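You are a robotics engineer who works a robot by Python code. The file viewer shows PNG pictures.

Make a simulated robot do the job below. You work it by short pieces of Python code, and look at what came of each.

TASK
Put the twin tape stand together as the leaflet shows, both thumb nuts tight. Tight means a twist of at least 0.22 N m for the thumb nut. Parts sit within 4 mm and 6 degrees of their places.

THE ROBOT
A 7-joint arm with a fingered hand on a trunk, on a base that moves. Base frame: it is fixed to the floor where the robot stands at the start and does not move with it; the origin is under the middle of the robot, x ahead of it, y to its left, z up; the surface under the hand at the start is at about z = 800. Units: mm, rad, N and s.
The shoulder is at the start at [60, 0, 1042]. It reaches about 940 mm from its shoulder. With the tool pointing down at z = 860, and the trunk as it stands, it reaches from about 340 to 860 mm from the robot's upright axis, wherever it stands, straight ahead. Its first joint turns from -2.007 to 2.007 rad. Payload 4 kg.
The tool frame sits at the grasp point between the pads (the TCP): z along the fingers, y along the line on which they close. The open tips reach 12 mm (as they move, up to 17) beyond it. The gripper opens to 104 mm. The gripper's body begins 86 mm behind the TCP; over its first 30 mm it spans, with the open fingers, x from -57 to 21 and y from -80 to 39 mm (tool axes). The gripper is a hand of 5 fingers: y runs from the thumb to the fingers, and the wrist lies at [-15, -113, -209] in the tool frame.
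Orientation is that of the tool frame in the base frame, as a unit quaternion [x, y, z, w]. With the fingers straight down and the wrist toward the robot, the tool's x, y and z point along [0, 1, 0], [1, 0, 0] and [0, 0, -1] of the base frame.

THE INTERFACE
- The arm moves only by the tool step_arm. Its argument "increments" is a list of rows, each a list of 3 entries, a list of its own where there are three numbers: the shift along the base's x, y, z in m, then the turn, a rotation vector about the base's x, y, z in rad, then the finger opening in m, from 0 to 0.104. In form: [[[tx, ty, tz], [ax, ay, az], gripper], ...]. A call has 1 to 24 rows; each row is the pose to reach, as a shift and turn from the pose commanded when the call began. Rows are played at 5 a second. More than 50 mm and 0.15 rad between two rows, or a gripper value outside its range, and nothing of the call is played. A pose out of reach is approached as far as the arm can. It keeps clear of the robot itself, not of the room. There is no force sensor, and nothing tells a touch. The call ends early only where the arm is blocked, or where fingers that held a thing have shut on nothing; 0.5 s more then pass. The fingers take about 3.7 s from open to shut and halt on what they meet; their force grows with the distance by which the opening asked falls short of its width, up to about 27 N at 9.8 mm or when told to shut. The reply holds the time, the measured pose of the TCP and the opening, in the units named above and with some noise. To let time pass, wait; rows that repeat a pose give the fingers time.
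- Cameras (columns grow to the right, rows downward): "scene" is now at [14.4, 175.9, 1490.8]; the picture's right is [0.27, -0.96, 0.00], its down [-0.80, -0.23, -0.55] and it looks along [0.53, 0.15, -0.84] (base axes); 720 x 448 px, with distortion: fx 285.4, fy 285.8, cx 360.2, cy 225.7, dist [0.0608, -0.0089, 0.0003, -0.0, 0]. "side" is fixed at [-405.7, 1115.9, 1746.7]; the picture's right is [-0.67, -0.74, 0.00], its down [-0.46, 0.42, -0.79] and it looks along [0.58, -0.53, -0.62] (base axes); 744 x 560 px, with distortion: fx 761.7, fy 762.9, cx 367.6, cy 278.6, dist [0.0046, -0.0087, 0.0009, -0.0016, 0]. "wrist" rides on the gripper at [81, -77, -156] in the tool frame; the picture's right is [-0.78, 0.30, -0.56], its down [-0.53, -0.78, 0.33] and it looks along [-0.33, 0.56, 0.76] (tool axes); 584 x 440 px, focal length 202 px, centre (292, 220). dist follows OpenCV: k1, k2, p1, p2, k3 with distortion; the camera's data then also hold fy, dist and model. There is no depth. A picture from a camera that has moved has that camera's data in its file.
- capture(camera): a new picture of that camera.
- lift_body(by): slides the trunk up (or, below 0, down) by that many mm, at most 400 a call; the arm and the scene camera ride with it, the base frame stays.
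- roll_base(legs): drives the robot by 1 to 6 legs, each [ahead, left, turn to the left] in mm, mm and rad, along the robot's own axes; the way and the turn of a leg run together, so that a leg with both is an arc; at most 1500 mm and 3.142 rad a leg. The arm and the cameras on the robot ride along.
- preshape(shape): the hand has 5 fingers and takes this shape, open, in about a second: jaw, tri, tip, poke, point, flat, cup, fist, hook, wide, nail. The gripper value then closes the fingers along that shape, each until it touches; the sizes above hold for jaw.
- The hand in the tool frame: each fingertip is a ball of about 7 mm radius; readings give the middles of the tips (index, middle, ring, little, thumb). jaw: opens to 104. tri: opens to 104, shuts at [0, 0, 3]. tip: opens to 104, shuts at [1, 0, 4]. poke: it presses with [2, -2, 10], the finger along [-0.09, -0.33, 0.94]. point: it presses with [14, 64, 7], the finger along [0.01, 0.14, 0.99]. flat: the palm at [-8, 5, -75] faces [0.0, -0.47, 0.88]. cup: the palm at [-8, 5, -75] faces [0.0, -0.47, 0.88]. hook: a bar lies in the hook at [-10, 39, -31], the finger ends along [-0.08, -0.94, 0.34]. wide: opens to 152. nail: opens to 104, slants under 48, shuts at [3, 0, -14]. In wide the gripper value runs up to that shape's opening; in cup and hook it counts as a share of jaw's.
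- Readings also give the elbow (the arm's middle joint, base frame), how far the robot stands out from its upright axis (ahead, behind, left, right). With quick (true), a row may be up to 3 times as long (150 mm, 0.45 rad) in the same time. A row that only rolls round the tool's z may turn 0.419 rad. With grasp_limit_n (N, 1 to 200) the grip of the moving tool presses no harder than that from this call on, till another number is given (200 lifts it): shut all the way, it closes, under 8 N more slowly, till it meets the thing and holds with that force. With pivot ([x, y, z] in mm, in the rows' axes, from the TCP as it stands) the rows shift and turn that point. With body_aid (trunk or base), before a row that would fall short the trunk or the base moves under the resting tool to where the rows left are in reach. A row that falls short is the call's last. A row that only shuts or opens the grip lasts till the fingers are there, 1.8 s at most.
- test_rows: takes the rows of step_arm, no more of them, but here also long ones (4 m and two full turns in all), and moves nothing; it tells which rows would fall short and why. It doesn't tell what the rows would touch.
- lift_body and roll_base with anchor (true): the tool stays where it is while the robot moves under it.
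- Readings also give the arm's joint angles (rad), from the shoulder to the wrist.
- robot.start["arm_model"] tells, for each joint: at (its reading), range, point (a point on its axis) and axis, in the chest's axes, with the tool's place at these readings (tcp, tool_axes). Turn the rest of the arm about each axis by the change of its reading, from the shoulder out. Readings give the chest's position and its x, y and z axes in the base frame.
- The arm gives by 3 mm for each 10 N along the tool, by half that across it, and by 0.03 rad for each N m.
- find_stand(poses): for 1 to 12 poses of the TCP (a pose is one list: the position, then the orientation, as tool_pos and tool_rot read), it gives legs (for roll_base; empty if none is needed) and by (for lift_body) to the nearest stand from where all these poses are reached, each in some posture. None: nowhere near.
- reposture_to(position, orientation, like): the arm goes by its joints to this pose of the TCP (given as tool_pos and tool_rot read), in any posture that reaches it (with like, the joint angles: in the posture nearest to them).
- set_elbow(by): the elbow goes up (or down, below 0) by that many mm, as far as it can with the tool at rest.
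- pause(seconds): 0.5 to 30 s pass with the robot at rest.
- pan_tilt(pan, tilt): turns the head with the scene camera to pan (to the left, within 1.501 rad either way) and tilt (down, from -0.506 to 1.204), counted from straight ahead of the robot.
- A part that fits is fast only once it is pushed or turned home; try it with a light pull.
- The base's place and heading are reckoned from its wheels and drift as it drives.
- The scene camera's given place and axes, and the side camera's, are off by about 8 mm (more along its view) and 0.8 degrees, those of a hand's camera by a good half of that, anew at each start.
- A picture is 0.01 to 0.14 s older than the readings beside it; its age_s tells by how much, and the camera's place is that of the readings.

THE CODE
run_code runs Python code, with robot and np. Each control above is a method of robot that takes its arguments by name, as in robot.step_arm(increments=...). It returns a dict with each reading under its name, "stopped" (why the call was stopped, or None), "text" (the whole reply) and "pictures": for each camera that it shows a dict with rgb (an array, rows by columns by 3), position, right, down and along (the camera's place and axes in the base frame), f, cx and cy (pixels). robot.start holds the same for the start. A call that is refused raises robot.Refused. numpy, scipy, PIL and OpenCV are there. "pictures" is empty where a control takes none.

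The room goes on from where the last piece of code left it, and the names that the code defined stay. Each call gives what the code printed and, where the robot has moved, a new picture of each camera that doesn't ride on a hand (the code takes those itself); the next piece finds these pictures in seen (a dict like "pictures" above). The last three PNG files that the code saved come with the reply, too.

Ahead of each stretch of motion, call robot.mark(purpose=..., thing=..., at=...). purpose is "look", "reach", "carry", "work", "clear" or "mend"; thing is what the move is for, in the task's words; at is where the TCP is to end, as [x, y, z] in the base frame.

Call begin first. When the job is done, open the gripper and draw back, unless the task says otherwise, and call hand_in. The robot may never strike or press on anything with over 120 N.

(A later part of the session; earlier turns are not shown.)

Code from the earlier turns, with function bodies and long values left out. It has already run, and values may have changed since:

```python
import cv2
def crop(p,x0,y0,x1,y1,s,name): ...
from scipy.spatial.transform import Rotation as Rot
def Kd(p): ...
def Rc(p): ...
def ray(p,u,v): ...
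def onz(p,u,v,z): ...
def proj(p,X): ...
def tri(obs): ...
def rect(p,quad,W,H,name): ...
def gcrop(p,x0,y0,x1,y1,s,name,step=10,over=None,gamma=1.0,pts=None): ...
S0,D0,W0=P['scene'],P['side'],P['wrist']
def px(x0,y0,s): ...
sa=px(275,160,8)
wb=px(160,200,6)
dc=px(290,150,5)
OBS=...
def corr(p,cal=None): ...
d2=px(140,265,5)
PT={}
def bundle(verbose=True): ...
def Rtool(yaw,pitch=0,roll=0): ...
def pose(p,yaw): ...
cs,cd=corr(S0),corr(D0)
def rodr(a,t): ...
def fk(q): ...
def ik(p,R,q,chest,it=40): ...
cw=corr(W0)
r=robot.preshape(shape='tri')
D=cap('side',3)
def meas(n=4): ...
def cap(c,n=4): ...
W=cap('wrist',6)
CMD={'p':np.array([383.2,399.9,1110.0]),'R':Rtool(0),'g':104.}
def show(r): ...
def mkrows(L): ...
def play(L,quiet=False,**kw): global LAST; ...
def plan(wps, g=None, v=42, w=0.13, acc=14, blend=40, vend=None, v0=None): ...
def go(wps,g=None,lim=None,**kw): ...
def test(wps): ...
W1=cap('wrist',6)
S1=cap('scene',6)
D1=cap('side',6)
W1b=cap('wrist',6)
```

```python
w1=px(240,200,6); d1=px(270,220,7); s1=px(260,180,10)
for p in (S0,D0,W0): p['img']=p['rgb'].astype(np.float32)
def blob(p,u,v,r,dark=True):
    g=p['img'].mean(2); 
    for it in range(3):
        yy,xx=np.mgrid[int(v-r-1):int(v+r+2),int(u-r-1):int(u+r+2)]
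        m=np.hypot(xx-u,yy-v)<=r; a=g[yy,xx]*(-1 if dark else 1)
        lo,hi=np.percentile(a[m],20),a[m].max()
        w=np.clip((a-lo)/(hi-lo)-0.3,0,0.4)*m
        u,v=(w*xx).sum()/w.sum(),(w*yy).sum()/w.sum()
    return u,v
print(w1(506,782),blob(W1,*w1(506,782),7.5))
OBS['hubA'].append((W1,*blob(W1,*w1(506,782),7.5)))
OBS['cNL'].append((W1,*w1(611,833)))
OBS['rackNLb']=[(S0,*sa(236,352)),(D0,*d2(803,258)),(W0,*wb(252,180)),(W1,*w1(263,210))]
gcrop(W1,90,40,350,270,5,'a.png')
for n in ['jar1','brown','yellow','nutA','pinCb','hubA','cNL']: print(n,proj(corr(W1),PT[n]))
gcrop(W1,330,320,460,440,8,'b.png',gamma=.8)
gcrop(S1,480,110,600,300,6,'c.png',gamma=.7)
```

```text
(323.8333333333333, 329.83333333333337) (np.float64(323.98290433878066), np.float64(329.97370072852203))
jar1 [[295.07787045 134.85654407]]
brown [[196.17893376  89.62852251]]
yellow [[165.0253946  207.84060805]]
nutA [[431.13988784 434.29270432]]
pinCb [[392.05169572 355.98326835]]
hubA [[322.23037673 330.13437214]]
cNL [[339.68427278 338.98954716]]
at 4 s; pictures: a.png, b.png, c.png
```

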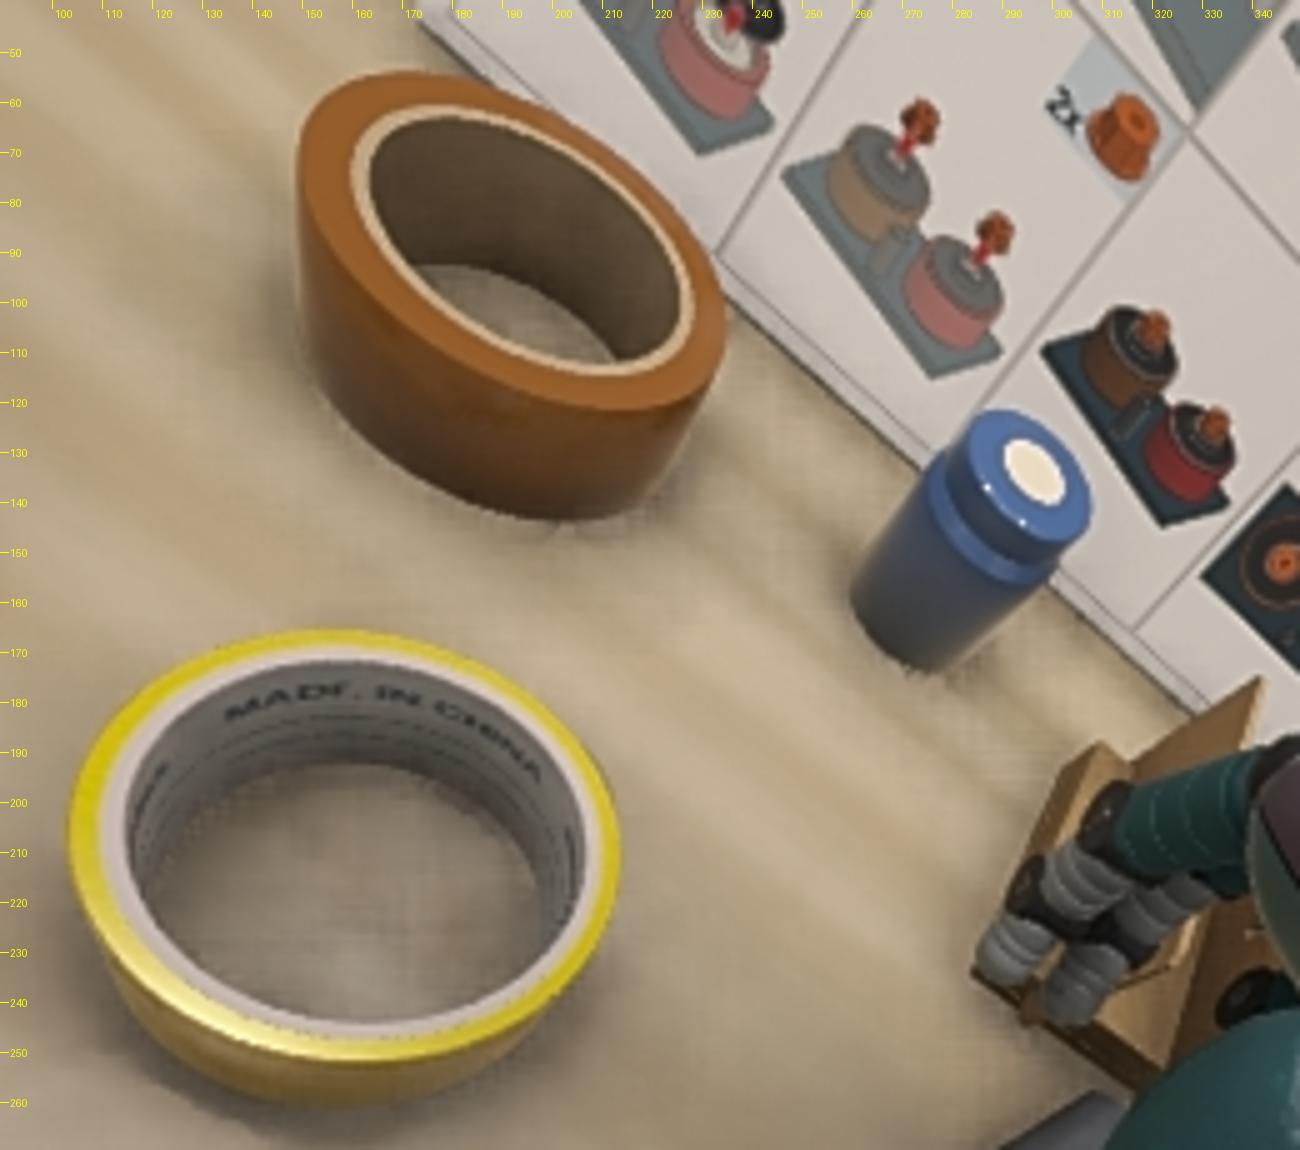

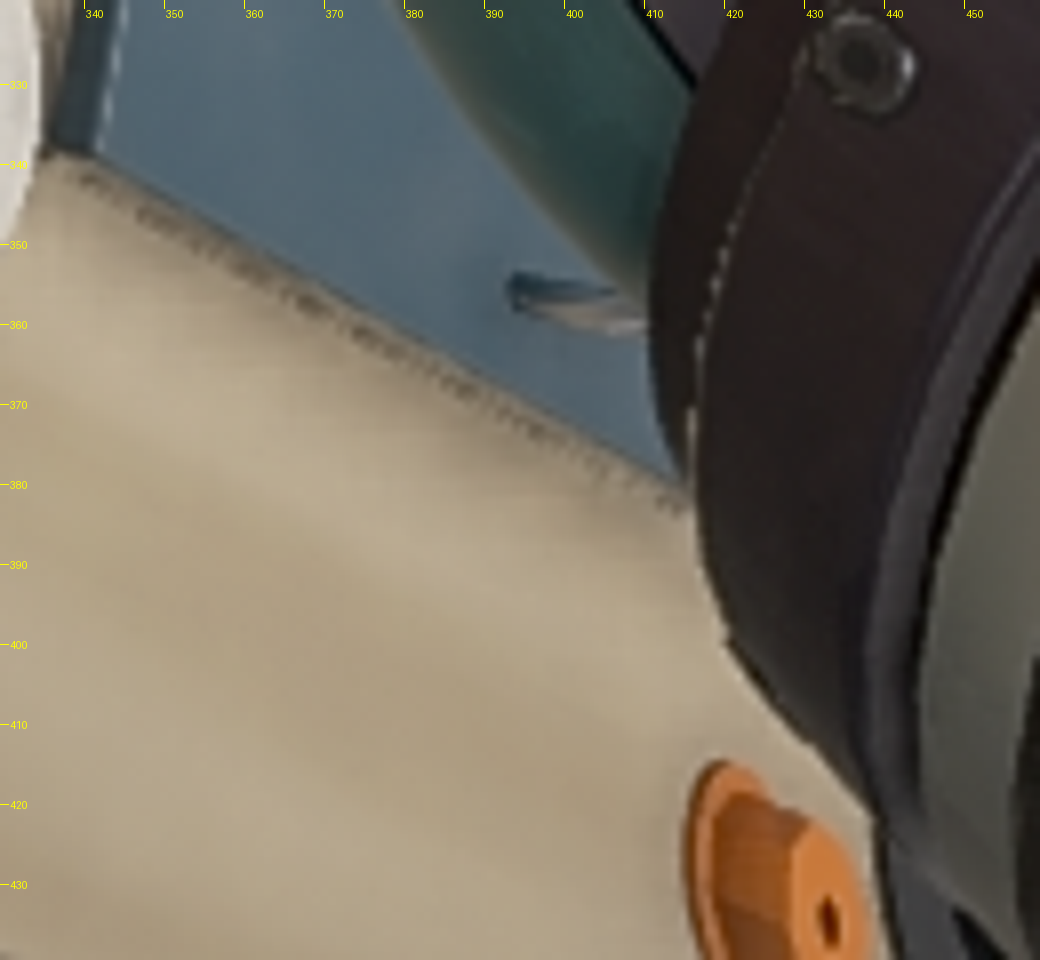

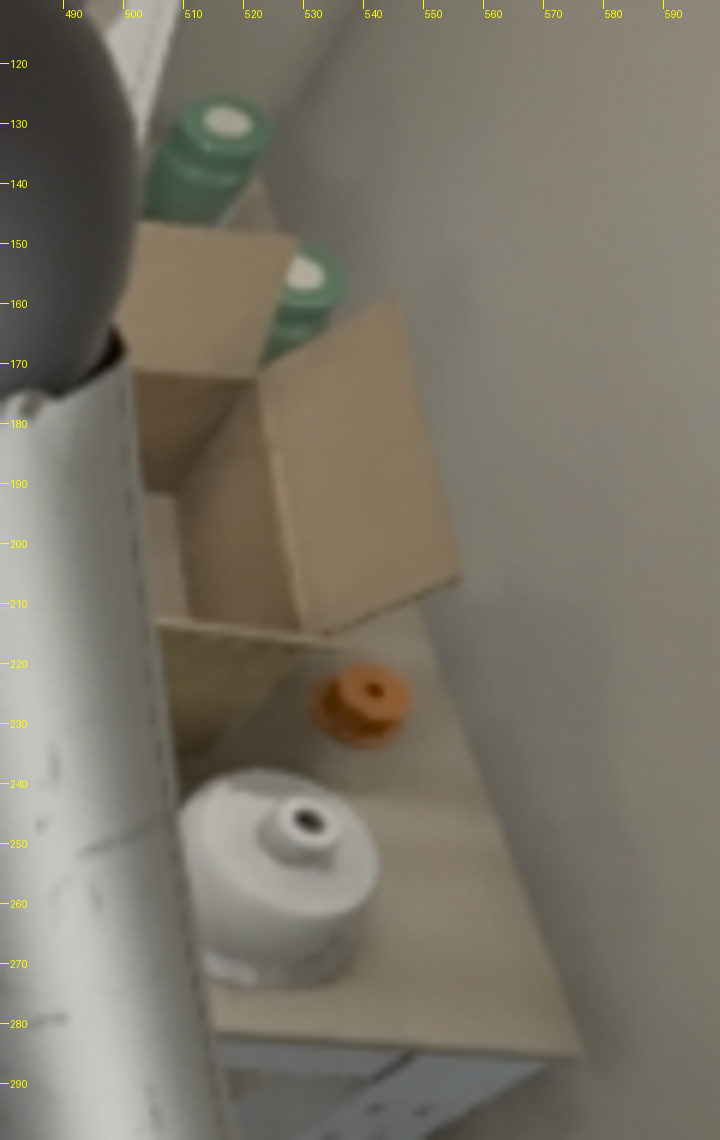

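```python
from scipy.ndimage import map_coordinates, gaussian_filter
import time
def fproj(p,X):
    Xc=(np.atleast_2d(X)-p['position'])@Rc(p).T; x,y=Xc[:,0]/Xc[:,2],Xc[:,1]/Xc[:,2]
    if 'dist' in p:
        k1,k2,p1,p2,k3=p['dist']; r2=x*x+y*y; f=1+k1*r2+k2*r2*r2
        x,y=x*f+2*p1*x*y+p2*(r2+2*x*x),y*f+p1*(r2+2*y*y)+2*p2*x*y
    return np.c_[p['f']*x+p['cx'],p.get('fy',p['f'])*y+p['cy']]
proj=fproj
def circ(x,y,z,r,a=None,n=72):
    a=np.linspace(0,2*np.pi,n,endpoint=False) if a is None else a
    return np.c_[x+r*np.cos(a),y+r*np.sin(a),np.full(len(a),z)]
def snap(p,uv,nrm,rad=2.0,sign=0,thr=6):
    # strongest colour step along the normals; sign>0: brighter along the normal
    t=np.arange(-rad-.5,rad+.51,.125); out=[];ok=[]
    U=uv[:,None,:]+t[None,:,None]*nrm[:,None,:]
    if 'sm' not in p: p['sm']=[gaussian_filter(p['img'][...,c],0.5) for c in range(3)]
    I=np.stack([map_coordinates(p['sm'][c],[U[...,1],U[...,0]],order=3,mode='nearest') for c in range(3)],-1)
    G=I[:,8:]-I[:,:-8]; tt=t[4:-4]; M=np.linalg.norm(G,axis=2)/1.732
    if sign: M=M*(np.sign(G.sum(2))==sign)
    k=M.argmax(1); good=(k>0)&(k<len(tt)-1)&(M.max(1)>thr)
    H,Wd=p['img'].shape[:2]; good&=(uv[:,0]>3)&(uv[:,0]<Wd-4)&(uv[:,1]>3)&(uv[:,1]<H-4)
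    return uv+tt[k][:,None]*nrm,good
def cedges(p,c,arc=None,rad=2.0,sign=0,thr=6,n=60,mask=None):
    q=corr(p); a=np.linspace(0,2*np.pi,n,endpoint=False)
    az=np.arctan2(q['position'][1]-c[1],q['position'][0]-c[0])
    if arc is not None:   # degrees from the direction toward the camera
        d=np.degrees(np.abs((a-az+np.pi)%(2*np.pi)-np.pi)); a=a[(d>=arc[0])&(d<=arc[1])]
    uv=proj(q,circ(*c,a=a)); tg=proj(q,circ(*c,a=a+.001))-uv; nr=np.c_[tg[:,1],-tg[:,0]]; nr/=np.linalg.norm(nr,axis=1)[:,None]
    nr*=np.sign(((uv-proj(q,np.array(c[:3])))*nr).sum(1))[:,None]
    e,g=snap(p,uv,nr,rad,sign,thr)
    if mask is not None: g&=np.array([mask(*x) for x in uv])
    return e[g]
def normd(p,uv):
    K,d=Kd(p); x=cv2.undistortPoints(np.array(uv,float).reshape(-1,1,2),K,d)[:,0]; return np.c_[x,np.ones(len(x))]
def cres(q,c,uv):
    r=normd(q,uv)@Rc(q); X=q['position']+r*((c[2]-q['position'][2])/r[:,2])[:,None]
    a=np.arctan2(X[:,1]-c[1],X[:,0]-c[0]); u=proj(q,circ(*c,a=a)); tg=proj(q,circ(*c,a=a+.001))-u; tg/=np.linalg.norm(tg,axis=1)[:,None]
    return (uv-u)[:,0]*tg[:,1]-(uv-u)[:,1]*tg[:,0]
wa=px(90,40,5); wc=px(330,320,8)
OBS['jar1'].append((W1,*blob(W1,*wa(1035,472),9,False)))
OBS['nutA'].append((W1,*wc(829,921)))
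OBS['pinCb'].append((W1,*wc(516,291)))
KNOWN={}; OBS.pop('thumb')
bundle()
hb=PT['hubA']
ov=[circ(hb[0],hb[1],hb[2],6.5),circ(hb[0],hb[1],hb[2],12.5),circ(hb[0],hb[1],hb[2]-16,36.5),circ(hb[0],hb[1],hb[2]-61,46),circ(*PT['brown'],38),circ(*PT['brown'],51),circ(*PT['yellow'],38)]
gcrop(corr(W1),250,280,350,380,10,'a.png',over=ov)
gcrop(corr(W1),90,40,350,270,5,'b.png',over=ov)
```

```text
scene [ 0.2982  1.3238  5.8323  0.0006 -0.0001 -0.0094]
side [ 3.0316 -2.6859 12.9081  0.0044  0.0045  0.0078]
wrist [-1.8405 -2.3252 -4.529   0.0024 -0.0041 -0.0046]
roller [397.1 487.3 855.1] [3.3 2.6 4.6] [(-0.0, 0.0), (0.0, 0.0), (-0.0, 0.0)]
hubA [383.8 391.6 864.6] [3.2 2.6 4.5] [(-0.1, 0.0), (0.1, -0.0), (0.1, 0.1), (0.0, -0.1)]
hubB [ 459.3 -130.4  864.6] [4.2 4.1 4.6] [(-0.0, -0.1), (0.1, 0.0)]
nutA [400.7  74.3 819.3] [3.7 3.3 4.9] [(-0.0, -0.2), (-0.1, 0.2), (0.0, -0.1), (0.0, -0.0)]
nutB [ 569.5 -183.   819.4] [4.8 4.7 4.9] [(0.2, 0.2), (-0.3, 0.1)]
discA [625.2 285.5 815.1] [4.3 3.6 5. ] [(-0.1, -0.2), (0.5, -0.0), (0.1, 0.3)]
discB [441.7 -21.4 815.1] [4.  3.8 5. ] [(-0.0, -0.1), (0.6, 0.0), (-0.0, 0.3)]
cFL [539.5 343.8 815. ] [3.8 3.2 4.7] [(0.1, 0.1), (-0.2, 0.1), (-0.1, -0.2)]
cNL [413.5 317.1 814.9] [3.4 2.8 4.7] [(-0.1, -0.1), (-0.1, -0.3), (0.0, -0.4), (-0.0, 0.2)]
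cNR [465.7  68.7 814.9] [3.9 3.5 4.7] [(-0.3, -0.1), (0.2, -0.2)]
cFR [592.   94.8 814.9] [4.2 3.8 4.7] [(-0.1, -0.0), (0.1, -0.1)]
pinL [498.4 270.6 897.9] [3.6 3.1 4.6] [(0.2, 0.2), (0.3, -0.2), (-0.1, 0.1)]
pinR [524.9 143.3 897.8] [3.8 3.4 4.6] [(0.2, 0.2), (-0.2, -0.1)]
pinC [457.2 195.4 873.6] [3.6 3.1 4.6] [(0.1, 0.2), (-0.2, -0.1)]
pinLb [498.4 270.6 815.1] [3.6 3.1 4.7] [(0.1, -0.0), (-0.3, 0.0), (0.0, 0.1)]
pinRb [524.9 143.2 815.1] [3.8 3.4 4.7] [(0.0, -0.0), (-0.0, 0.4)]
pinCb [457.3 195.4 815. ] [3.6 3.1 4.7] [(-0.0, -0.0), (0.1, -0.0), (-0.2, 0.0)]
jar1 [570.7 579.3 878.5] [3.8 3.1 4.5] [(0.1, 0.0), (-0.0, -0.4), (-0.4, 0.0)]
jar2 [657.4 150.  870.7] [6.9 6.8 7.1] [(-0.0, -0.0), (0.0, -0.0)]
brown [512.8 706.8 846.7] [4.2 3.1 4.8] [(-0.0, 0.0), (-0.0, -0.1)]
red [309.6 773.8 846.7] [3.7 2.8 4.8] [(0.0, -0.0), (0.0, 0.0)]
yellow [372.3 604.2 846.2] [3.5 2.7 4.7] [(0.0, -0.1), (0.0, 0.1)]
rackNLb [480.  480.8 801.3] [3.7 2.9 4.8] [(0.0, 0.1), (0.2, 0.2), (-0.2, -0.1), (0.4, -0.1)]
at 4 s; pictures: a.png, b.png
```

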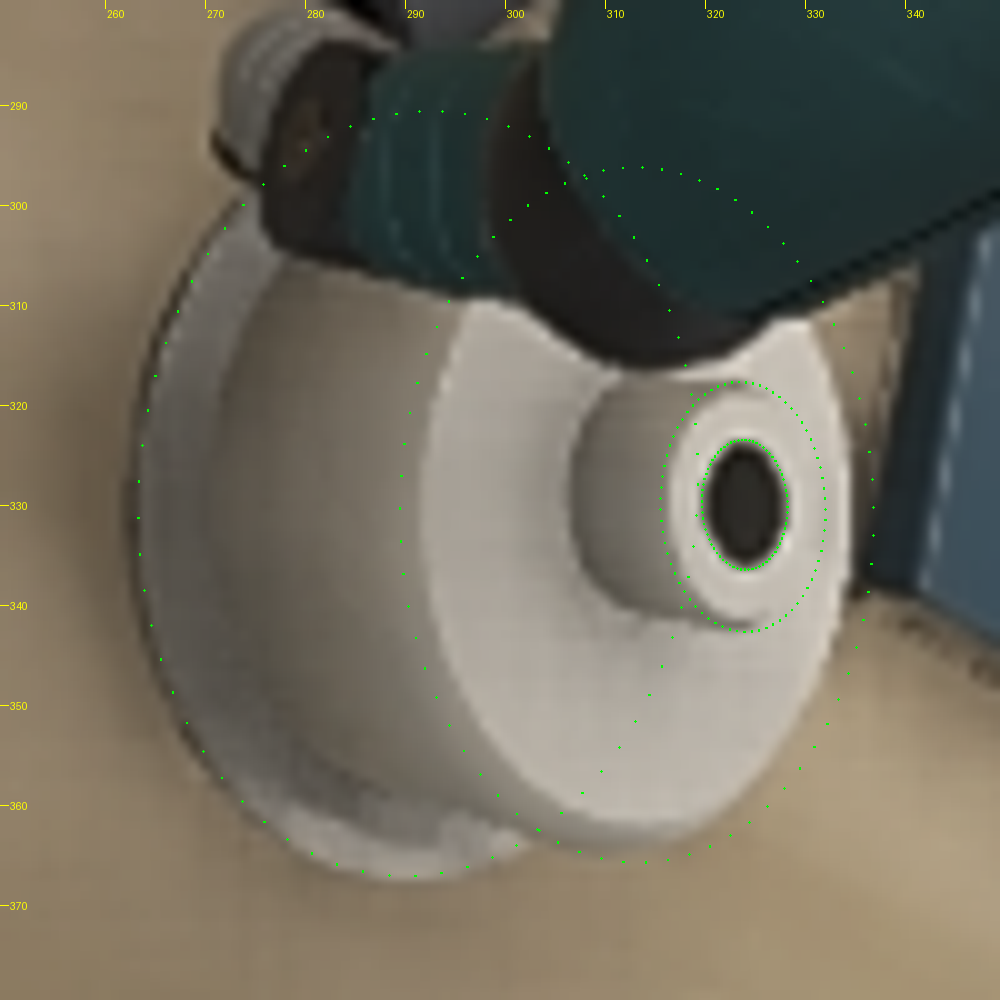

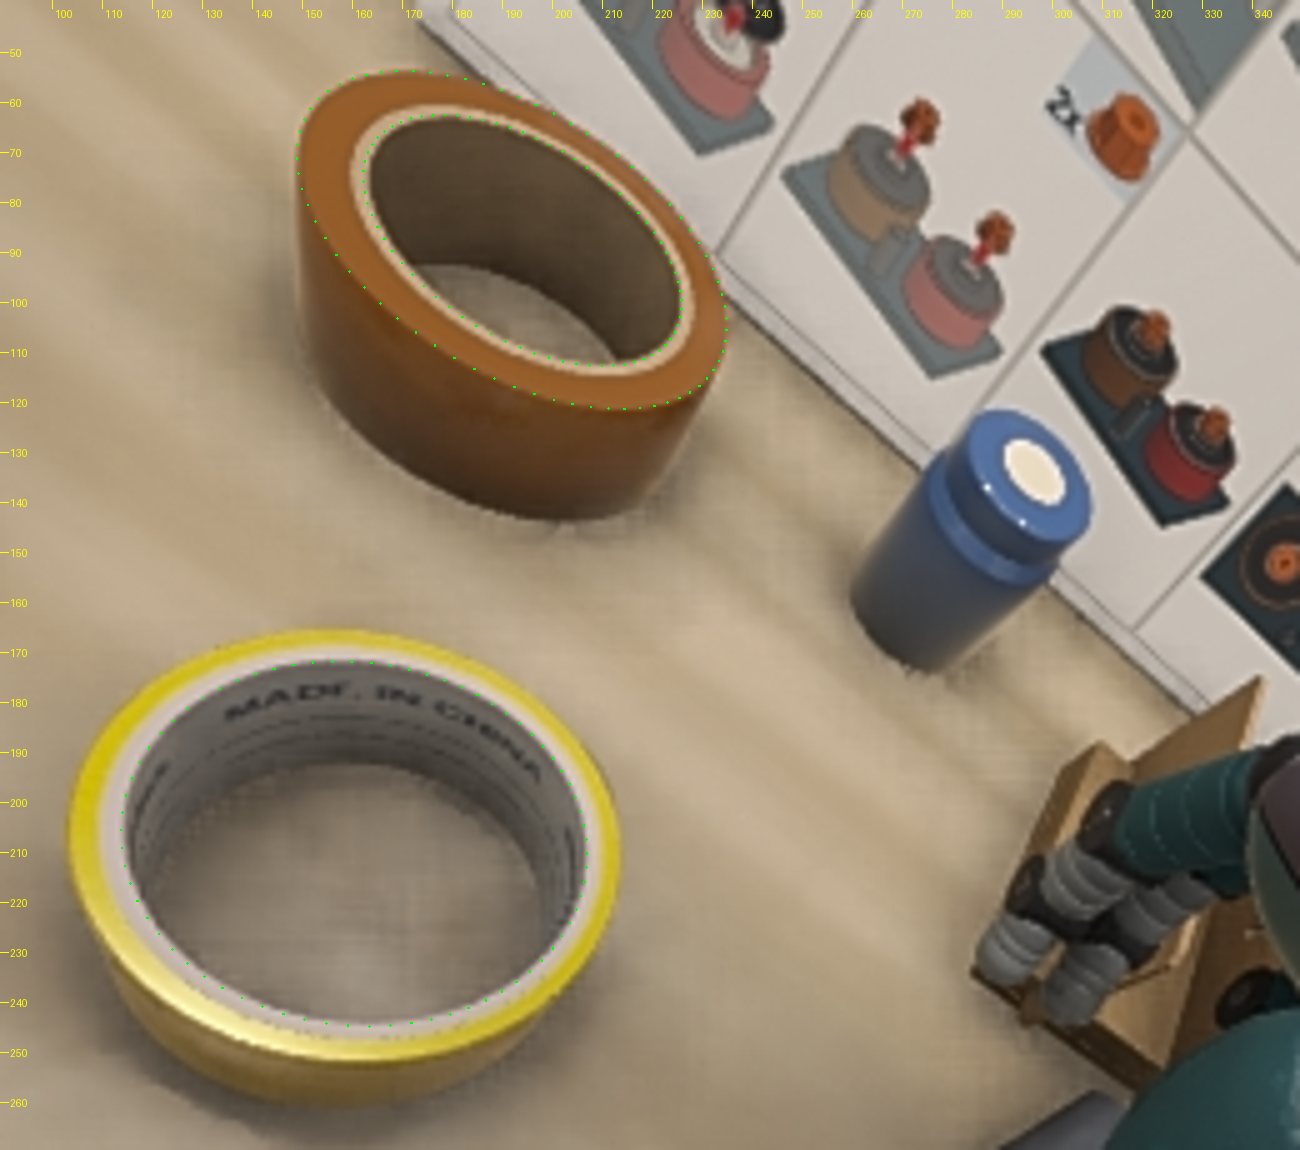

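```python
def sph(p,c,r,n=36):
    d=np.array(c)-p['position']; d/=np.linalg.norm(d); a=np.cross(d,[0,0,1.]);a/=np.linalg.norm(a);b=np.cross(d,a)
    t=np.linspace(0,2*np.pi,n,endpoint=False)[:,None]; return c+r*(np.cos(t)*a+np.sin(t)*b)
def cyl(p,A,B,r,n=36):
    A,B=np.array(A,float),np.array(B,float); d=(B-A)/np.linalg.norm(B-A); a=np.cross(d,A-p['position']);a/=np.linalg.norm(a);b=np.cross(d,a)
    t=np.linspace(0,2*np.pi,n,endpoint=False)[:,None]; c=r*(np.cos(t)*a+np.sin(t)*b); s=np.linspace(0,1,20)[:,None]
    return np.vstack([A+c,B+c,A+(B-A)*s+r*a,A+(B-A)*s-r*a])
# nominal camera mount in the tool frame
Ms=[]
for p,tp,tq in [(W0,[383.1,399.9,1109.8],[.707,.707,0,0]),(W1,LAST['tool_pos'],LAST['tool_rot']),(W,[383.3,399.8,1110.1],[.707,.707,-.001,0])]:
    R=Rot.from_quat(tq).as_matrix(); print((R.T@(p['position']-tp)).round(2),(Rc(p)@R).round(4).tolist())
tp,tR=np.array(LAST['tool_pos']),Rot.from_quat(LAST['tool_rot'])
tips=tp+tR.apply(LAST['fingertips'])
cw,cd,cs=corr(W1),corr(D1),corr(S1)
ZT=802
near,e=tri([(cd,*d1(478,691)),(cw,*w1(276,484))]);print(near,e)
print(onz(cd,*d1(478,691),ZT+11),onz(cw,*w1(276,484),ZT+11))
print(onz(cd,*d1(417,569),ZT+11),onz(cs,*s1(634,286),ZT+11))
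A=onz(cd,*d1(478,691),ZT+11);B=(onz(cd,*d1(417,569),ZT+11)+onz(cs,*s1(634,286),ZT+11))/2
gcrop(cw,260,200,350,320,9,'a.png',over=[sph(cw,t,7) for t in tips]+[cyl(cw,A,B,11)],gamma=.8)
gcrop(cd,285,240,365,330,11,'b.png',over=[sph(cd,t,7) for t in tips]+[cyl(cd,A,B,11)],gamma=.8)
gcrop(cs,265,190,340,235,14,'c.png',over=[sph(cs,t,7) for t in tips]+[cyl(cs,A,B,11)],gamma=.8)
```

```text
[  82.6  -77.7 -155.6] [[-0.7767, 0.2965, -0.5557], [-0.5342, -0.7777, 0.3316], [-0.3339, 0.5544, 0.7624]]
[  82.19  -77.99 -156.88] [[-0.776, 0.2956, -0.5572], [-0.5344, -0.7773, 0.332], [-0.335, 0.5553, 0.7611]]
[  82.58  -77.82 -155.51] [[-0.777, 0.2959, -0.5556], [-0.5338, -0.7775, 0.3324], [-0.3337, 0.5549, 0.7622]]
[419.37221481 441.1666162  813.05414304] [array([-0.5,  0.1]), array([0.2, 0.6])]
[418.99657067 440.41590518 813.        ] [419.84562098 441.83805208 813.        ]
[467.94707703 420.63154567 813.        ] [471.0640376  416.54017319 813.        ]
at 4 s; pictures: a.png, b.png, c.png
```

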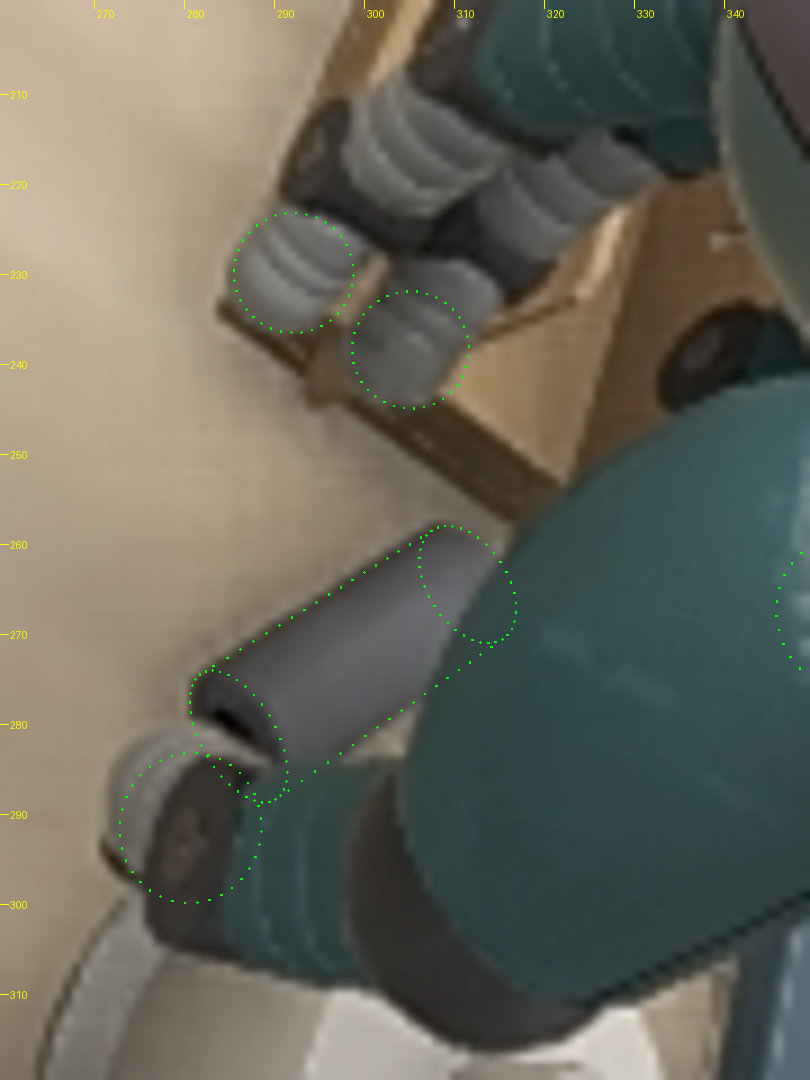

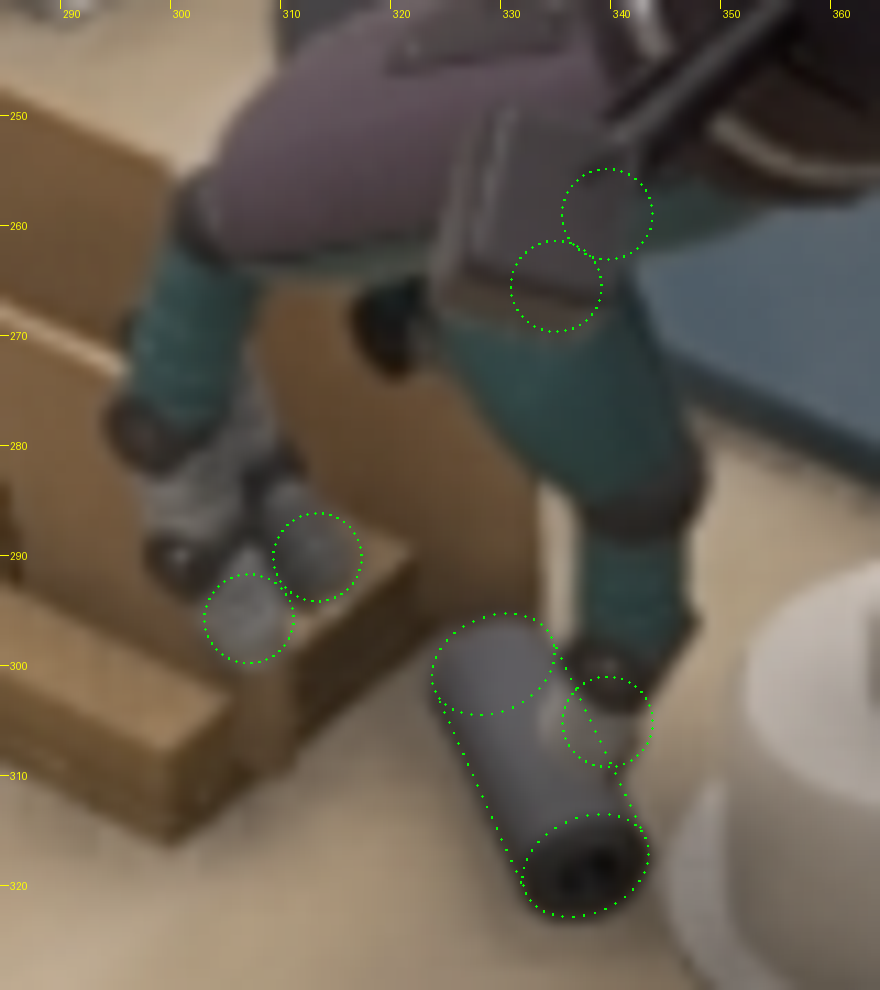

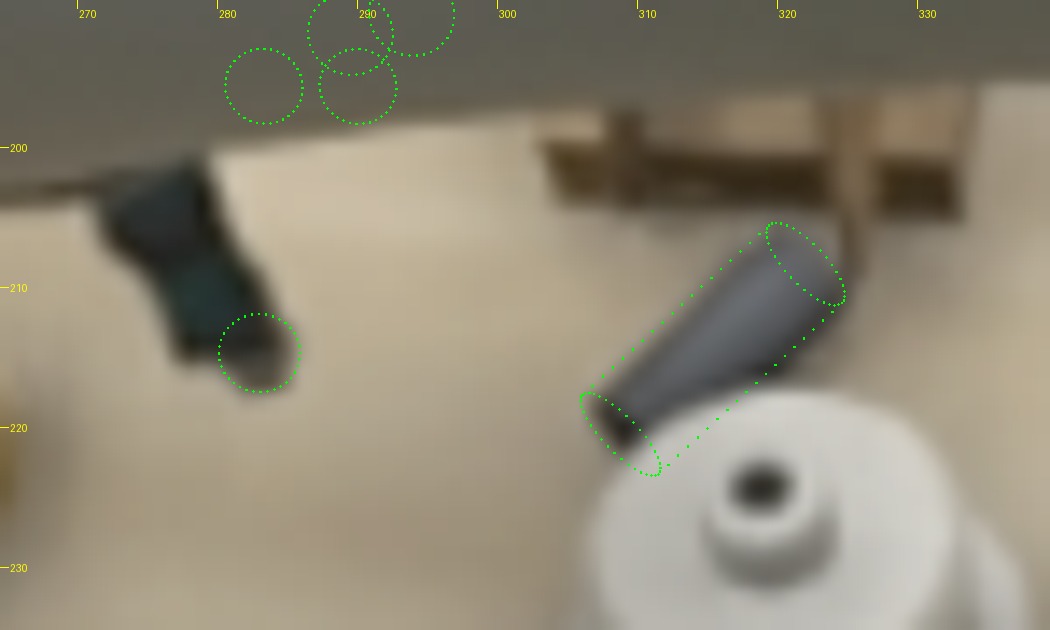

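```python
def onx(p,uv,x,tp,tR):
    o=tR.inv().apply(p['position']-tp); r=tR.inv().apply(ray(p,*uv)); return o+r*(x-o[0])/r[0]
db=px(285,240,11); wq=px(260,200,9); sq=px(265,190,14)
for n,uv,x in [('iMCP',(215,222),12),('iPIP',(162,430),10.5),('iDIP',(190,562),9.5),('tCMC',(520,330),8),('tMCP',(632,490),4),('tIP',(625,655),1),('rPIP',(385,335),-27)]:
    print(n,onx(cd,db(*uv),x,tp,tR).round())
for n,o in {'tMCP':[(cd,*db(632,490)),(cw,*wq(480,900)),(cs,*sq(165,225))],'tIP':[(cd,*db(628,655)),(cw,*wq(215,860)),(cs,*sq(215,325))]}.items():
    X,e=tri(o); print(n,tR.inv().apply(X-tp).round(),e)
cs0,cd0,cw0=corr(S0),corr(D0),corr(W0)
for n,o in {'card1Nt':[(cd0,*d2(850,73)),(cw0,*wb(340,160))],'card1Nb':[(cd,*db(272,765)),(cw,*wq(317,400))],'card2Nt':[(cd0,*dc(216,600)),(cw0,*wb(482,247))],'card2Nb':[(cd0,*dc(219,747)),(cw0,*wb(415,292)),(cs0,*sa(406,400))]}.items(): print(n,tri(o))
print(onz(cs0,*sa(468,362),802),onz(cs0,*sa(228,320),818))
```

```text
iMCP [ 12.  30. -76.]
iPIP [ 10.  44. -29.]
iDIP [10. 41. -3.]
tCMC [  8. -24. -76.]
tMCP [  4. -41. -50.]
tIP [  1. -37. -14.]
rPIP [-27.  28. -30.]
tMCP [  2. -41. -48.] [array([0.8, 0.4]), array([-0.1, -1.1]), array([-0.1, -0.3])]
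tIP [  3. -38. -14.] [array([-0.3,  0.8]), array([2.2, 0.6]), array([-0.3, -0. ])]
card1Nt (array([468.0277538 , 462.94196148, 887.3664188 ]), [array([0.3, 0.1]), array([-0. , -0.3])])
card1Nb (array([479.65822146, 458.59019402, 806.2614048 ]), [array([0.4, 0.2]), array([ 0.1, -0.5])])
card2Nt (array([469.25529567, 407.84447139, 880.22547762]), [array([0.2, 0. ]), array([-0. , -0.2])])
card2Nb (array([469.28164794, 408.74522711, 810.38442668]), [array([ 0.2, -0.1]), array([-0.1, -0.2]), array([-0. ,  0.1])])
[498.04228858 395.13114589 802.        ] [481.99468103 481.85225904 818.        ]
at 4 s; pictures: none, as the robot has not moved
```

```python
def chain(pts,n=5):
    pts=np.array(pts,float); return np.vstack([np.linspace(pts[i],pts[i+1],n) for i in range(len(pts)-1)])
def hand(g):
    ty=g/2+7.5; k=46-g
    L=[chain([[8.8,ty,4,7.5],[9.5,ty+11+k*.05,-5+k*.1,8.5],[10.5,44-k*.25,-29,10],[12,30,-76,12]]),
       chain([[-9,ty,4,7.5],[-9,ty+13+k*.05,-4+k*.1,8.5],[-9,48-k*.25,-27,10],[-9,32,-76,12]]),
       chain([[0,-ty-1.5,3,8.5],[2,-ty-8,-14,10],[3,-41+k*.22,-49,13],[7,-28,-85,17]]),
       chain([[-28,28,-78,12],[-27,28,-30,10],[-26,3,-38,9],[-25,-7,-55,8]]),chain([[-46,22,-82,12],[-43,22,-42,9],[-40,2,-48,8],[-37,-8,-62,8]])]
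    for x in (5,-17,-40): L.append(chain([[x,22,-88,18],[x,-45,-120,20]]))
    L.append(chain([[-15,-62,-142,42],[-15,-113,-209,48]])); L.append(np.array([[85,-82,-165,27.]]))
    return np.vstack(L)
def dcyl(X,x,y,r,z1):
    a=np.hypot(X[:,0]-x,X[:,1]-y)-r;b=X[:,2]-z1
    return np.hypot(np.maximum(a,0),np.maximum(b,0))+np.minimum(np.maximum(a,b),0)
def dbox(X,o,R,size):
    q=np.abs(R.inv().apply(X-o)-np.array(size)/2)-np.abs(size)/2
    return np.linalg.norm(np.maximum(q,0),axis=1)+np.minimum(q.max(1),0)
Rz=lambda d:Rot.from_euler('z',d,degrees=True)
OB={'table':lambda X:dbox(X,np.array([420,-262,760]),Rz(12),[500,1500,42]),
'hubA':lambda X:np.minimum.reduce([dcyl(X,383.8,391.6,35.5,849),dcyl(X,383.8,391.6,12.5,865),dcyl(X,383.8,391.6,46,805)]),
'rack':lambda X:dbox(X,np.array([498,395,802]),Rz(12),[95,88,16]),
'card1':lambda X:dbox(X,np.array([470,456,806]),Rz(12),[125,8,82]),
'card2':lambda X:dbox(X,np.array([469,405,806]),Rz(12),[150,5,76]),
'yellow':lambda X:dcyl(X,372,604,46,848),
'plate':lambda X:dbox(X,np.array([465.7,68.7,802]),Rz(11.8),[129,254,13]),
'pinL':lambda X:dcyl(X,498.4,270.6,6,899),'pinR':lambda X:dcyl(X,524.9,143.3,6,899)}
def clear(p,R,g,skip=()):
    H=hand(g);X=p+R.apply(H[:,:3]); return {k:round(float((f(X)-H[:,3]).min()),1) for k,f in OB.items() if k not in skip and (f(X)-H[:,3]).min()<25}
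A=np.array([419.4,441.1,812.7]);B=np.array([469,418.8,812.7]); a=(A-B)/np.linalg.norm(A-B); C=(A+B)/2
yaw0=np.degrees(np.arctan2(a[1],a[0]))-90; print(a,yaw0)
def pickR(th,ph): return Rot.from_rotvec(a*np.radians(ph))*Rtool(yaw0,0,th-90)
print(pickR(60,0).inv().apply(a), Rtool(0,0,60).apply([np.sin(np.radians(60)),0,-.5]))
for th in (50,60,70,80,90):
  for ph in (-10,0,10):
    for s in (0,6):
        print(th,ph,s,clear(C+a*s+[0,0,4],pickR(th,ph),33))
```

```text
[-0.91205908  0.41005882  0.        ] 65.79147016871136
[ 0.8660254  0.        -0.5      ] [0. 0. 1.]
50 -10 0 {'table': -0.5, 'hubA': -22.3, 'rack': 15.4, 'card1': -3.1, 'card2': 20.2}
50 -10 6 {'table': -0.5, 'hubA': -22.9, 'rack': 19.6, 'card1': 1.8}
50 0 0 {'table': -1.5, 'hubA': -16.9, 'rack': 11.6, 'card1': -4.3, 'card2': 23.9}
50 0 6 {'table': -1.5, 'hubA': -19.9, 'rack': 16.2, 'card1': 1.0}
50 10 0 {'table': -5.6, 'hubA': -13.2, 'rack': 10.0, 'card1': -4.7, 'card2': 24.2}
50 10 6 {'table': -5.6, 'hubA': -15.5, 'rack': 14.8, 'card1': 0.8}
60 -10 0 {'table': -0.8, 'hubA': -17.9, 'rack': 13.9, 'card1': -4.2, 'card2': 10.3}
60 -10 6 {'table': -0.8, 'hubA': -21.2, 'rack': 18.1, 'card1': 0.6, 'card2': 16.1}
60 0 0 {'table': -0.7, 'hubA': -14.3, 'rack': 10.3, 'card1': -5.3, 'card2': 14.0}
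60 0 6 {'table': -0.7, 'hubA': -17.8, 'rack': 14.9, 'card1': -0.2, 'card2': 19.4}
60 10 0 {'table': -4.7, 'hubA': -10.3, 'rack': 9.1, 'card1': -8.3, 'card2': 20.6}
60 10 6 {'table': -4.7, 'hubA': -12.1, 'rack': 13.9, 'card1': -5.3, 'card2': 25.0}
70 -10 0 {'table': -1.0, 'hubA': -14.6, 'rack': 12.4, 'card1': -5.3, 'card2': 0.7}
70 -10 6 {'table': -1.0, 'hubA': -18.4, 'rack': 16.7, 'card1': -0.4, 'card2': 6.3}
70 0 0 {'table': 0.4, 'hubA': -11.0, 'rack': 9.1, 'card1': -6.2, 'card2': 5.3}
70 0 6 {'table': 0.4, 'hubA': -15.1, 'rack': 13.8, 'card1': -2.6, 'card2': 10.1}
70 10 0 {'table': -3.6, 'hubA': -6.5, 'rack': 8.2, 'card1': -10.2, 'card2': 12.9}
70 10 6 {'table': -3.6, 'hubA': -9.2, 'rack': 13.0, 'card1': -9.5, 'card2': 17.1}
80 -10 0 {'table': -1.1, 'hubA': -12.3, 'rack': 11.0, 'card1': -6.1, 'card2': -7.8}
80 -10 6 {'table': -1.1, 'hubA': -14.7, 'rack': 15.4, 'card1': -1.2, 'card2': -3.0}
80 0 0 {'table': 1.7, 'hubA': -7.0, 'rack': 8.1, 'card1': -7.4, 'card2': -3.8}
80 0 6 {'table': 1.7, 'hubA': -11.6, 'rack': 12.9, 'card1': -4.6, 'card2': 1.4}
80 10 0 {'table': -2.4, 'hubA': -2.3, 'rack': 6.7, 'card1': -14.0, 'card2': 4.8}
80 10 6 {'table': -2.4, 'hubA': -5.7, 'rack': 11.5, 'card1': -12.3, 'card2': 8.3}
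90 -10 0 {'table': -1.2, 'hubA': -7.4, 'rack': 9.8, 'card1': -9.9, 'card2': -8.8}
90 -10 6 {'table': -1.2, 'hubA': -11.3, 'rack': 14.2, 'card1': -4.7, 'card2': -10.2}
90 0 0 {'table': 3.2, 'hubA': -2.6, 'rack': 7.4, 'card1': -10.4, 'card2': -10.2}
90 0 6 {'table': 3.2, 'hubA': -7.5, 'rack': 12.1, 'card1': -5.3, 'card2': -8.2}
90 10 0 {'table': -0.9, 'hubA': 1.9, 'rack': 4.8, 'card1': -9.4, 'card2': -3.0}
90 10 6 {'table': -0.9, 'hubA': -2.6, 'rack': 9.3, 'card1': -11.3, 'card2': 0.6}
at 4 s; pictures: none, as the robot has not moved
```

```python
def droller(X):
    d=X-C; t=d@a; rr=np.linalg.norm(d-np.outer(t,a),axis=1)-10.7; b=np.abs(t)-27
    return np.hypot(np.maximum(rr,0),np.maximum(b,0))+np.minimum(np.maximum(rr,b),0)
OB['roller']=droller
res=[]
for yaw in (72,78,84,90,96):
  for th in (55,60,65,70,75,80):
    for ph in (0,5):
      R=Rz(yaw)*Rot.from_euler('y',ph,degrees=True)*Rtool(0,0,th-90)
      for g in (32,36,40):
        H=hand(g); XH=R.apply(H[:,:3])
        for s in (-4,0,4,8):
          for l in (-2,0,2):
            p=C+a*s+[0,0,2]-R.apply([0,0,4])+l*R.apply([0,1,0])
            c={k:(OB[k](XH+p)-H[:,3]).min() for k in ('hubA','card1','card2','roller')}
            res.append((round(min(c.values()),1),yaw,th,ph,g,s,l,{k:round(float(v),1) for k,v in c.items()}))
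res.sort(key=lambda r:-r[0])
for r in res[:25]: print(r)
for y in (72,78,84,90): print([r for r in res if r[1]==y][0])
```

```text
(np.float64(-1.1), 96, 65, 5, 40, 0, -2, {'hubA': -1.1, 'card1': -0.4, 'card2': 14.2, 'roller': -0.1})
(np.float64(-1.4), 96, 65, 5, 40, 0, 0, {'hubA': -1.4, 'card1': -0.6, 'card2': 14.0, 'roller': 1.6})
(np.float64(-1.5), 96, 65, 0, 40, -4, -2, {'hubA': 0.7, 'card1': -1.5, 'card2': 9.3, 'roller': -0.1})
(np.float64(-1.5), 96, 65, 5, 36, 0, 0, {'hubA': -1.5, 'card1': -0.6, 'card2': 13.8, 'roller': -0.1})
(np.float64(-1.6), 96, 65, 5, 40, 0, 2, {'hubA': -1.6, 'card1': -0.8, 'card2': 13.8, 'roller': 3.3})
(np.float64(-1.7), 96, 65, 5, 32, 0, 2, {'hubA': -1.7, 'card1': -0.8, 'card2': 13.5, 'roller': -0.1})
(np.float64(-1.7), 96, 65, 5, 36, 0, 2, {'hubA': -1.7, 'card1': -0.8, 'card2': 13.6, 'roller': 1.6})
(np.float64(-1.8), 96, 65, 0, 36, -4, -2, {'hubA': 0.5, 'card1': -1.5, 'card2': 9.3, 'roller': -1.8})
(np.float64(-1.8), 96, 65, 5, 32, 0, 0, {'hubA': -1.6, 'card1': -0.6, 'card2': 13.6, 'roller': -1.8})
(np.float64(-1.8), 96, 65, 5, 36, 0, -2, {'hubA': -1.3, 'card1': -0.4, 'card2': 14.0, 'roller': -1.8})
(np.float64(-2.1), 90, 70, 0, 32, -4, -2, {'hubA': 0.3, 'card1': -2.1, 'card2': 5.2, 'roller': -2.0})
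(np.float64(-2.1), 90, 70, 0, 36, -4, -2, {'hubA': 0.4, 'card1': -2.1, 'card2': 5.2, 'roller': -0.1})
(np.float64(-2.1), 90, 70, 0, 40, -4, -2, {'hubA': 0.4, 'card1': -2.1, 'card2': 5.2, 'roller': 1.7})
(np.float64(-2.1), 96, 60, 5, 40, -4, -2, {'hubA': -2.1, 'card1': 1.6, 'card2': 11.4, 'roller': 0.2})
(np.float64(-2.1), 96, 70, 0, 40, 4, -2, {'hubA': -2.1, 'card1': -1.7, 'card2': 12.6, 'roller': -0.3})
(np.float64(-2.2), 96, 70, 0, 36, 4, -2, {'hubA': -2.2, 'card1': -1.7, 'card2': 12.6, 'roller': -2.0})
(np.float64(-2.3), 96, 60, 5, 36, -4, -2, {'hubA': -2.3, 'card1': 1.6, 'card2': 10.9, 'roller': -1.5})
(np.float64(-2.3), 96, 70, 0, 40, 4, 0, {'hubA': -2.3, 'card1': -2.0, 'card2': 14.1, 'roller': 1.4})
(np.float64(-2.3), 96, 70, 5, 36, 4, -2, {'hubA': -0.8, 'card1': -2.3, 'card2': 17.1, 'roller': -2.1})
(np.float64(-2.3), 96, 70, 5, 40, 4, -2, {'hubA': -0.7, 'card1': -2.3, 'card2': 17.4, 'roller': -0.3})
(np.float64(-2.4), 96, 60, 5, 40, -4, 0, {'hubA': -2.4, 'card1': 1.4, 'card2': 10.9, 'roller': 1.9})
(np.float64(-2.4), 96, 70, 0, 32, 4, 0, {'hubA': -2.4, 'card1': -2.0, 'card2': 14.1, 'roller': -2.0})
(np.float64(-2.4), 96, 70, 0, 36, 4, 0, {'hubA': -2.4, 'card1': -2.0, 'card2': 14.1, 'roller': -0.3})
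(np.float64(-2.4), 96, 70, 0, 40, 4, 2, {'hubA': -2.4, 'card1': -2.2, 'card2': 15.6, 'roller': 3.2})
(np.float64(-2.5), 96, 70, 0, 32, 4, 2, {'hubA': -2.5, 'card1': -2.2, 'card2': 15.6, 'roller': -0.3})
(np.float64(-5.0), 72, 75, 0, 32, -4, -2, {'hubA': -5.0, 'card1': -4.7, 'card2': -1.4, 'roller': 2.3})
(np.float64(-4.6), 78, 75, 0, 32, -4, -2, {'hubA': -1.9, 'card1': -4.6, 'card2': -0.3, 'roller': 1.0})
(np.float64(-3.4), 84, 70, 0, 32, -4, -2, {'hubA': -2.9, 'card1': -3.4, 'card2': 4.5, 'roller': -0.3})
(np.float64(-2.1), 90, 70, 0, 32, -4, -2, {'hubA': 0.3, 'card1': -2.1, 'card2': 5.2, 'roller': -2.0})
at 4 s; pictures: none, as the robot has not moved
```

```python
lat=np.array([a[1],-a[0],0]); print(lat)
pd=C+a*36; pd[2]=830
print(clear(pd,Rtool(-24),46),clear(pd+a*15+lat*5,Rtool(-24),46),clear(pd+a*38+lat*28,Rtool(-24),46))
for th in (45,55): print(clear(C+a*40+lat*28+[0,0,5],pickR(th,0),36))
L=plan([(pd+[0,0,40],-24),(pd+[0,0,11],-24)],v=25,acc=8,blend=25)
for p,R,g in L: print(p.round(),clear(p,R,g))
q=np.array(LAST['joint angles']);ch=np.array(LAST['chest position'])
for p,R in [(pd,Rtool(-24)),(C+a*40+lat*28,pickR(50,0))]+[([457,195,880],Rtool(y,0,50)) for y in (0,-20,-40,-60)]:
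    q1,e=ik(p,R.as_matrix(),q,ch); print(q1.round(2),round(e,3),(fk(q1)[2][5]+ch).round())
```

```text
[0.41005882 0.91205908 0.        ]
{'table': 16.5, 'hubA': 4.6, 'card1': 14.2, 'card2': 7.9, 'roller': -2.2} {'table': 16.5, 'hubA': 2.4, 'card1': 17.3, 'card2': 23.2, 'roller': -4.3} {'table': 16.5, 'hubA': 16.5, 'roller': 9.6}
{'table': -0.9, 'hubA': 9.7, 'yellow': 24.2, 'roller': 2.4}
{'table': -0.1, 'hubA': 8.6, 'roller': 2.8}
[401. 484. 898.] {}
[402. 479. 895.] {'card1': 19.4}
[404. 472. 890.] {'card1': 13.2}
[406. 465. 885.] {'card1': 12.9}
[408. 458. 880.] {'card1': 9.3}
[410. 451. 875.] {'card1': 9.8, 'card2': 17.5}
[411. 445. 864.] {'hubA': 20.8, 'card1': 14.1, 'card2': 9.9}
[411. 445. 849.] {'hubA': 18.1, 'card1': 14.2, 'card2': 7.9, 'roller': 15.1}
[411. 445. 841.] {'hubA': 14.2, 'card1': 14.2, 'card2': 7.9, 'roller': 7.7}
[-0.89  0.9   0.33  1.4  -1.05  1.13  2.13] 0.0 [ 302.  477. 1039.]
[-0.89  0.89  0.32  1.68 -1.96  0.72  1.33] 0.0 [260. 419. 983.]
[ 1.06  1.56  1.42  2.29 -2.39  0.59  1.98] 0.0 [ 344.   25. 1003.]
[ 0.92  1.68  1.45  2.42 -2.71  1.14  2.4 ] 0.0 [ 292.   74. 1003.]
[ 0.61  1.56  1.4   2.42 -2.71  1.64  2.86] 0.0 [ 261.  138. 1003.]
[ 0.34  1.65  1.46  2.3  -2.61  2.01  3.  ] 0.142 [ 252.  208. 1003.]
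at 4 s; pictures: none, as the robot has not moved
```

```python
robot.mark(purpose='mend',thing='roller',at=list(map(float,pd.round())))
play(L)
def cap3(n=5):
    out=[cap(c,n) for c in ('wrist','side','scene')]
    for p in out: p['tp']=np.array(LAST['tool_pos']);p['tR']=Rot.from_quat(LAST['tool_rot']);p['tips']=np.array(LAST['fingertips'])
    return out
W2,D2,S2=cap3()
cw,cd,cs=corr(W2),corr(D2),corr(S2); tips=W2['tp']+W2['tR'].apply(W2['tips'])
gcrop(cw,240,190,360,330,8,'a.png',over=[sph(cw,t,7) for t in tips]+[cyl(cw,A,B,10.7)],gamma=.8)
gcrop(cd,285,260,400,350,9,'b.png',over=[sph(cd,t,7) for t in tips]+[cyl(cd,A,B,10.7)],gamma=.8)
gcrop(cw,0,0,584,440,2,'c.png',step=50,over=[np.array(list(PT.values()))])
```

```text
stopped None | t 6.0 pos [411.0, 443.4, 842.4] cmd [411.4 444.7 841. ] yaw -23.9 z [-0.004  0.002 -1.   ] w 45.4 
  q [-0.822, 0.888, 0.438, 1.417, -1.107, 1.183, 2.14] tips [[8.8, 30.4, 4.4], [-9.0, 30.1, 3.9], [-25.4, -6.6, -55.3], [-37.4, -8.0, -62.2], [-0.4, -32.2, 3.0]] chest [1.5, 2.7, 1041.7]
at 6 s; pictures: scene, side, a.png, b.png, c.png
```

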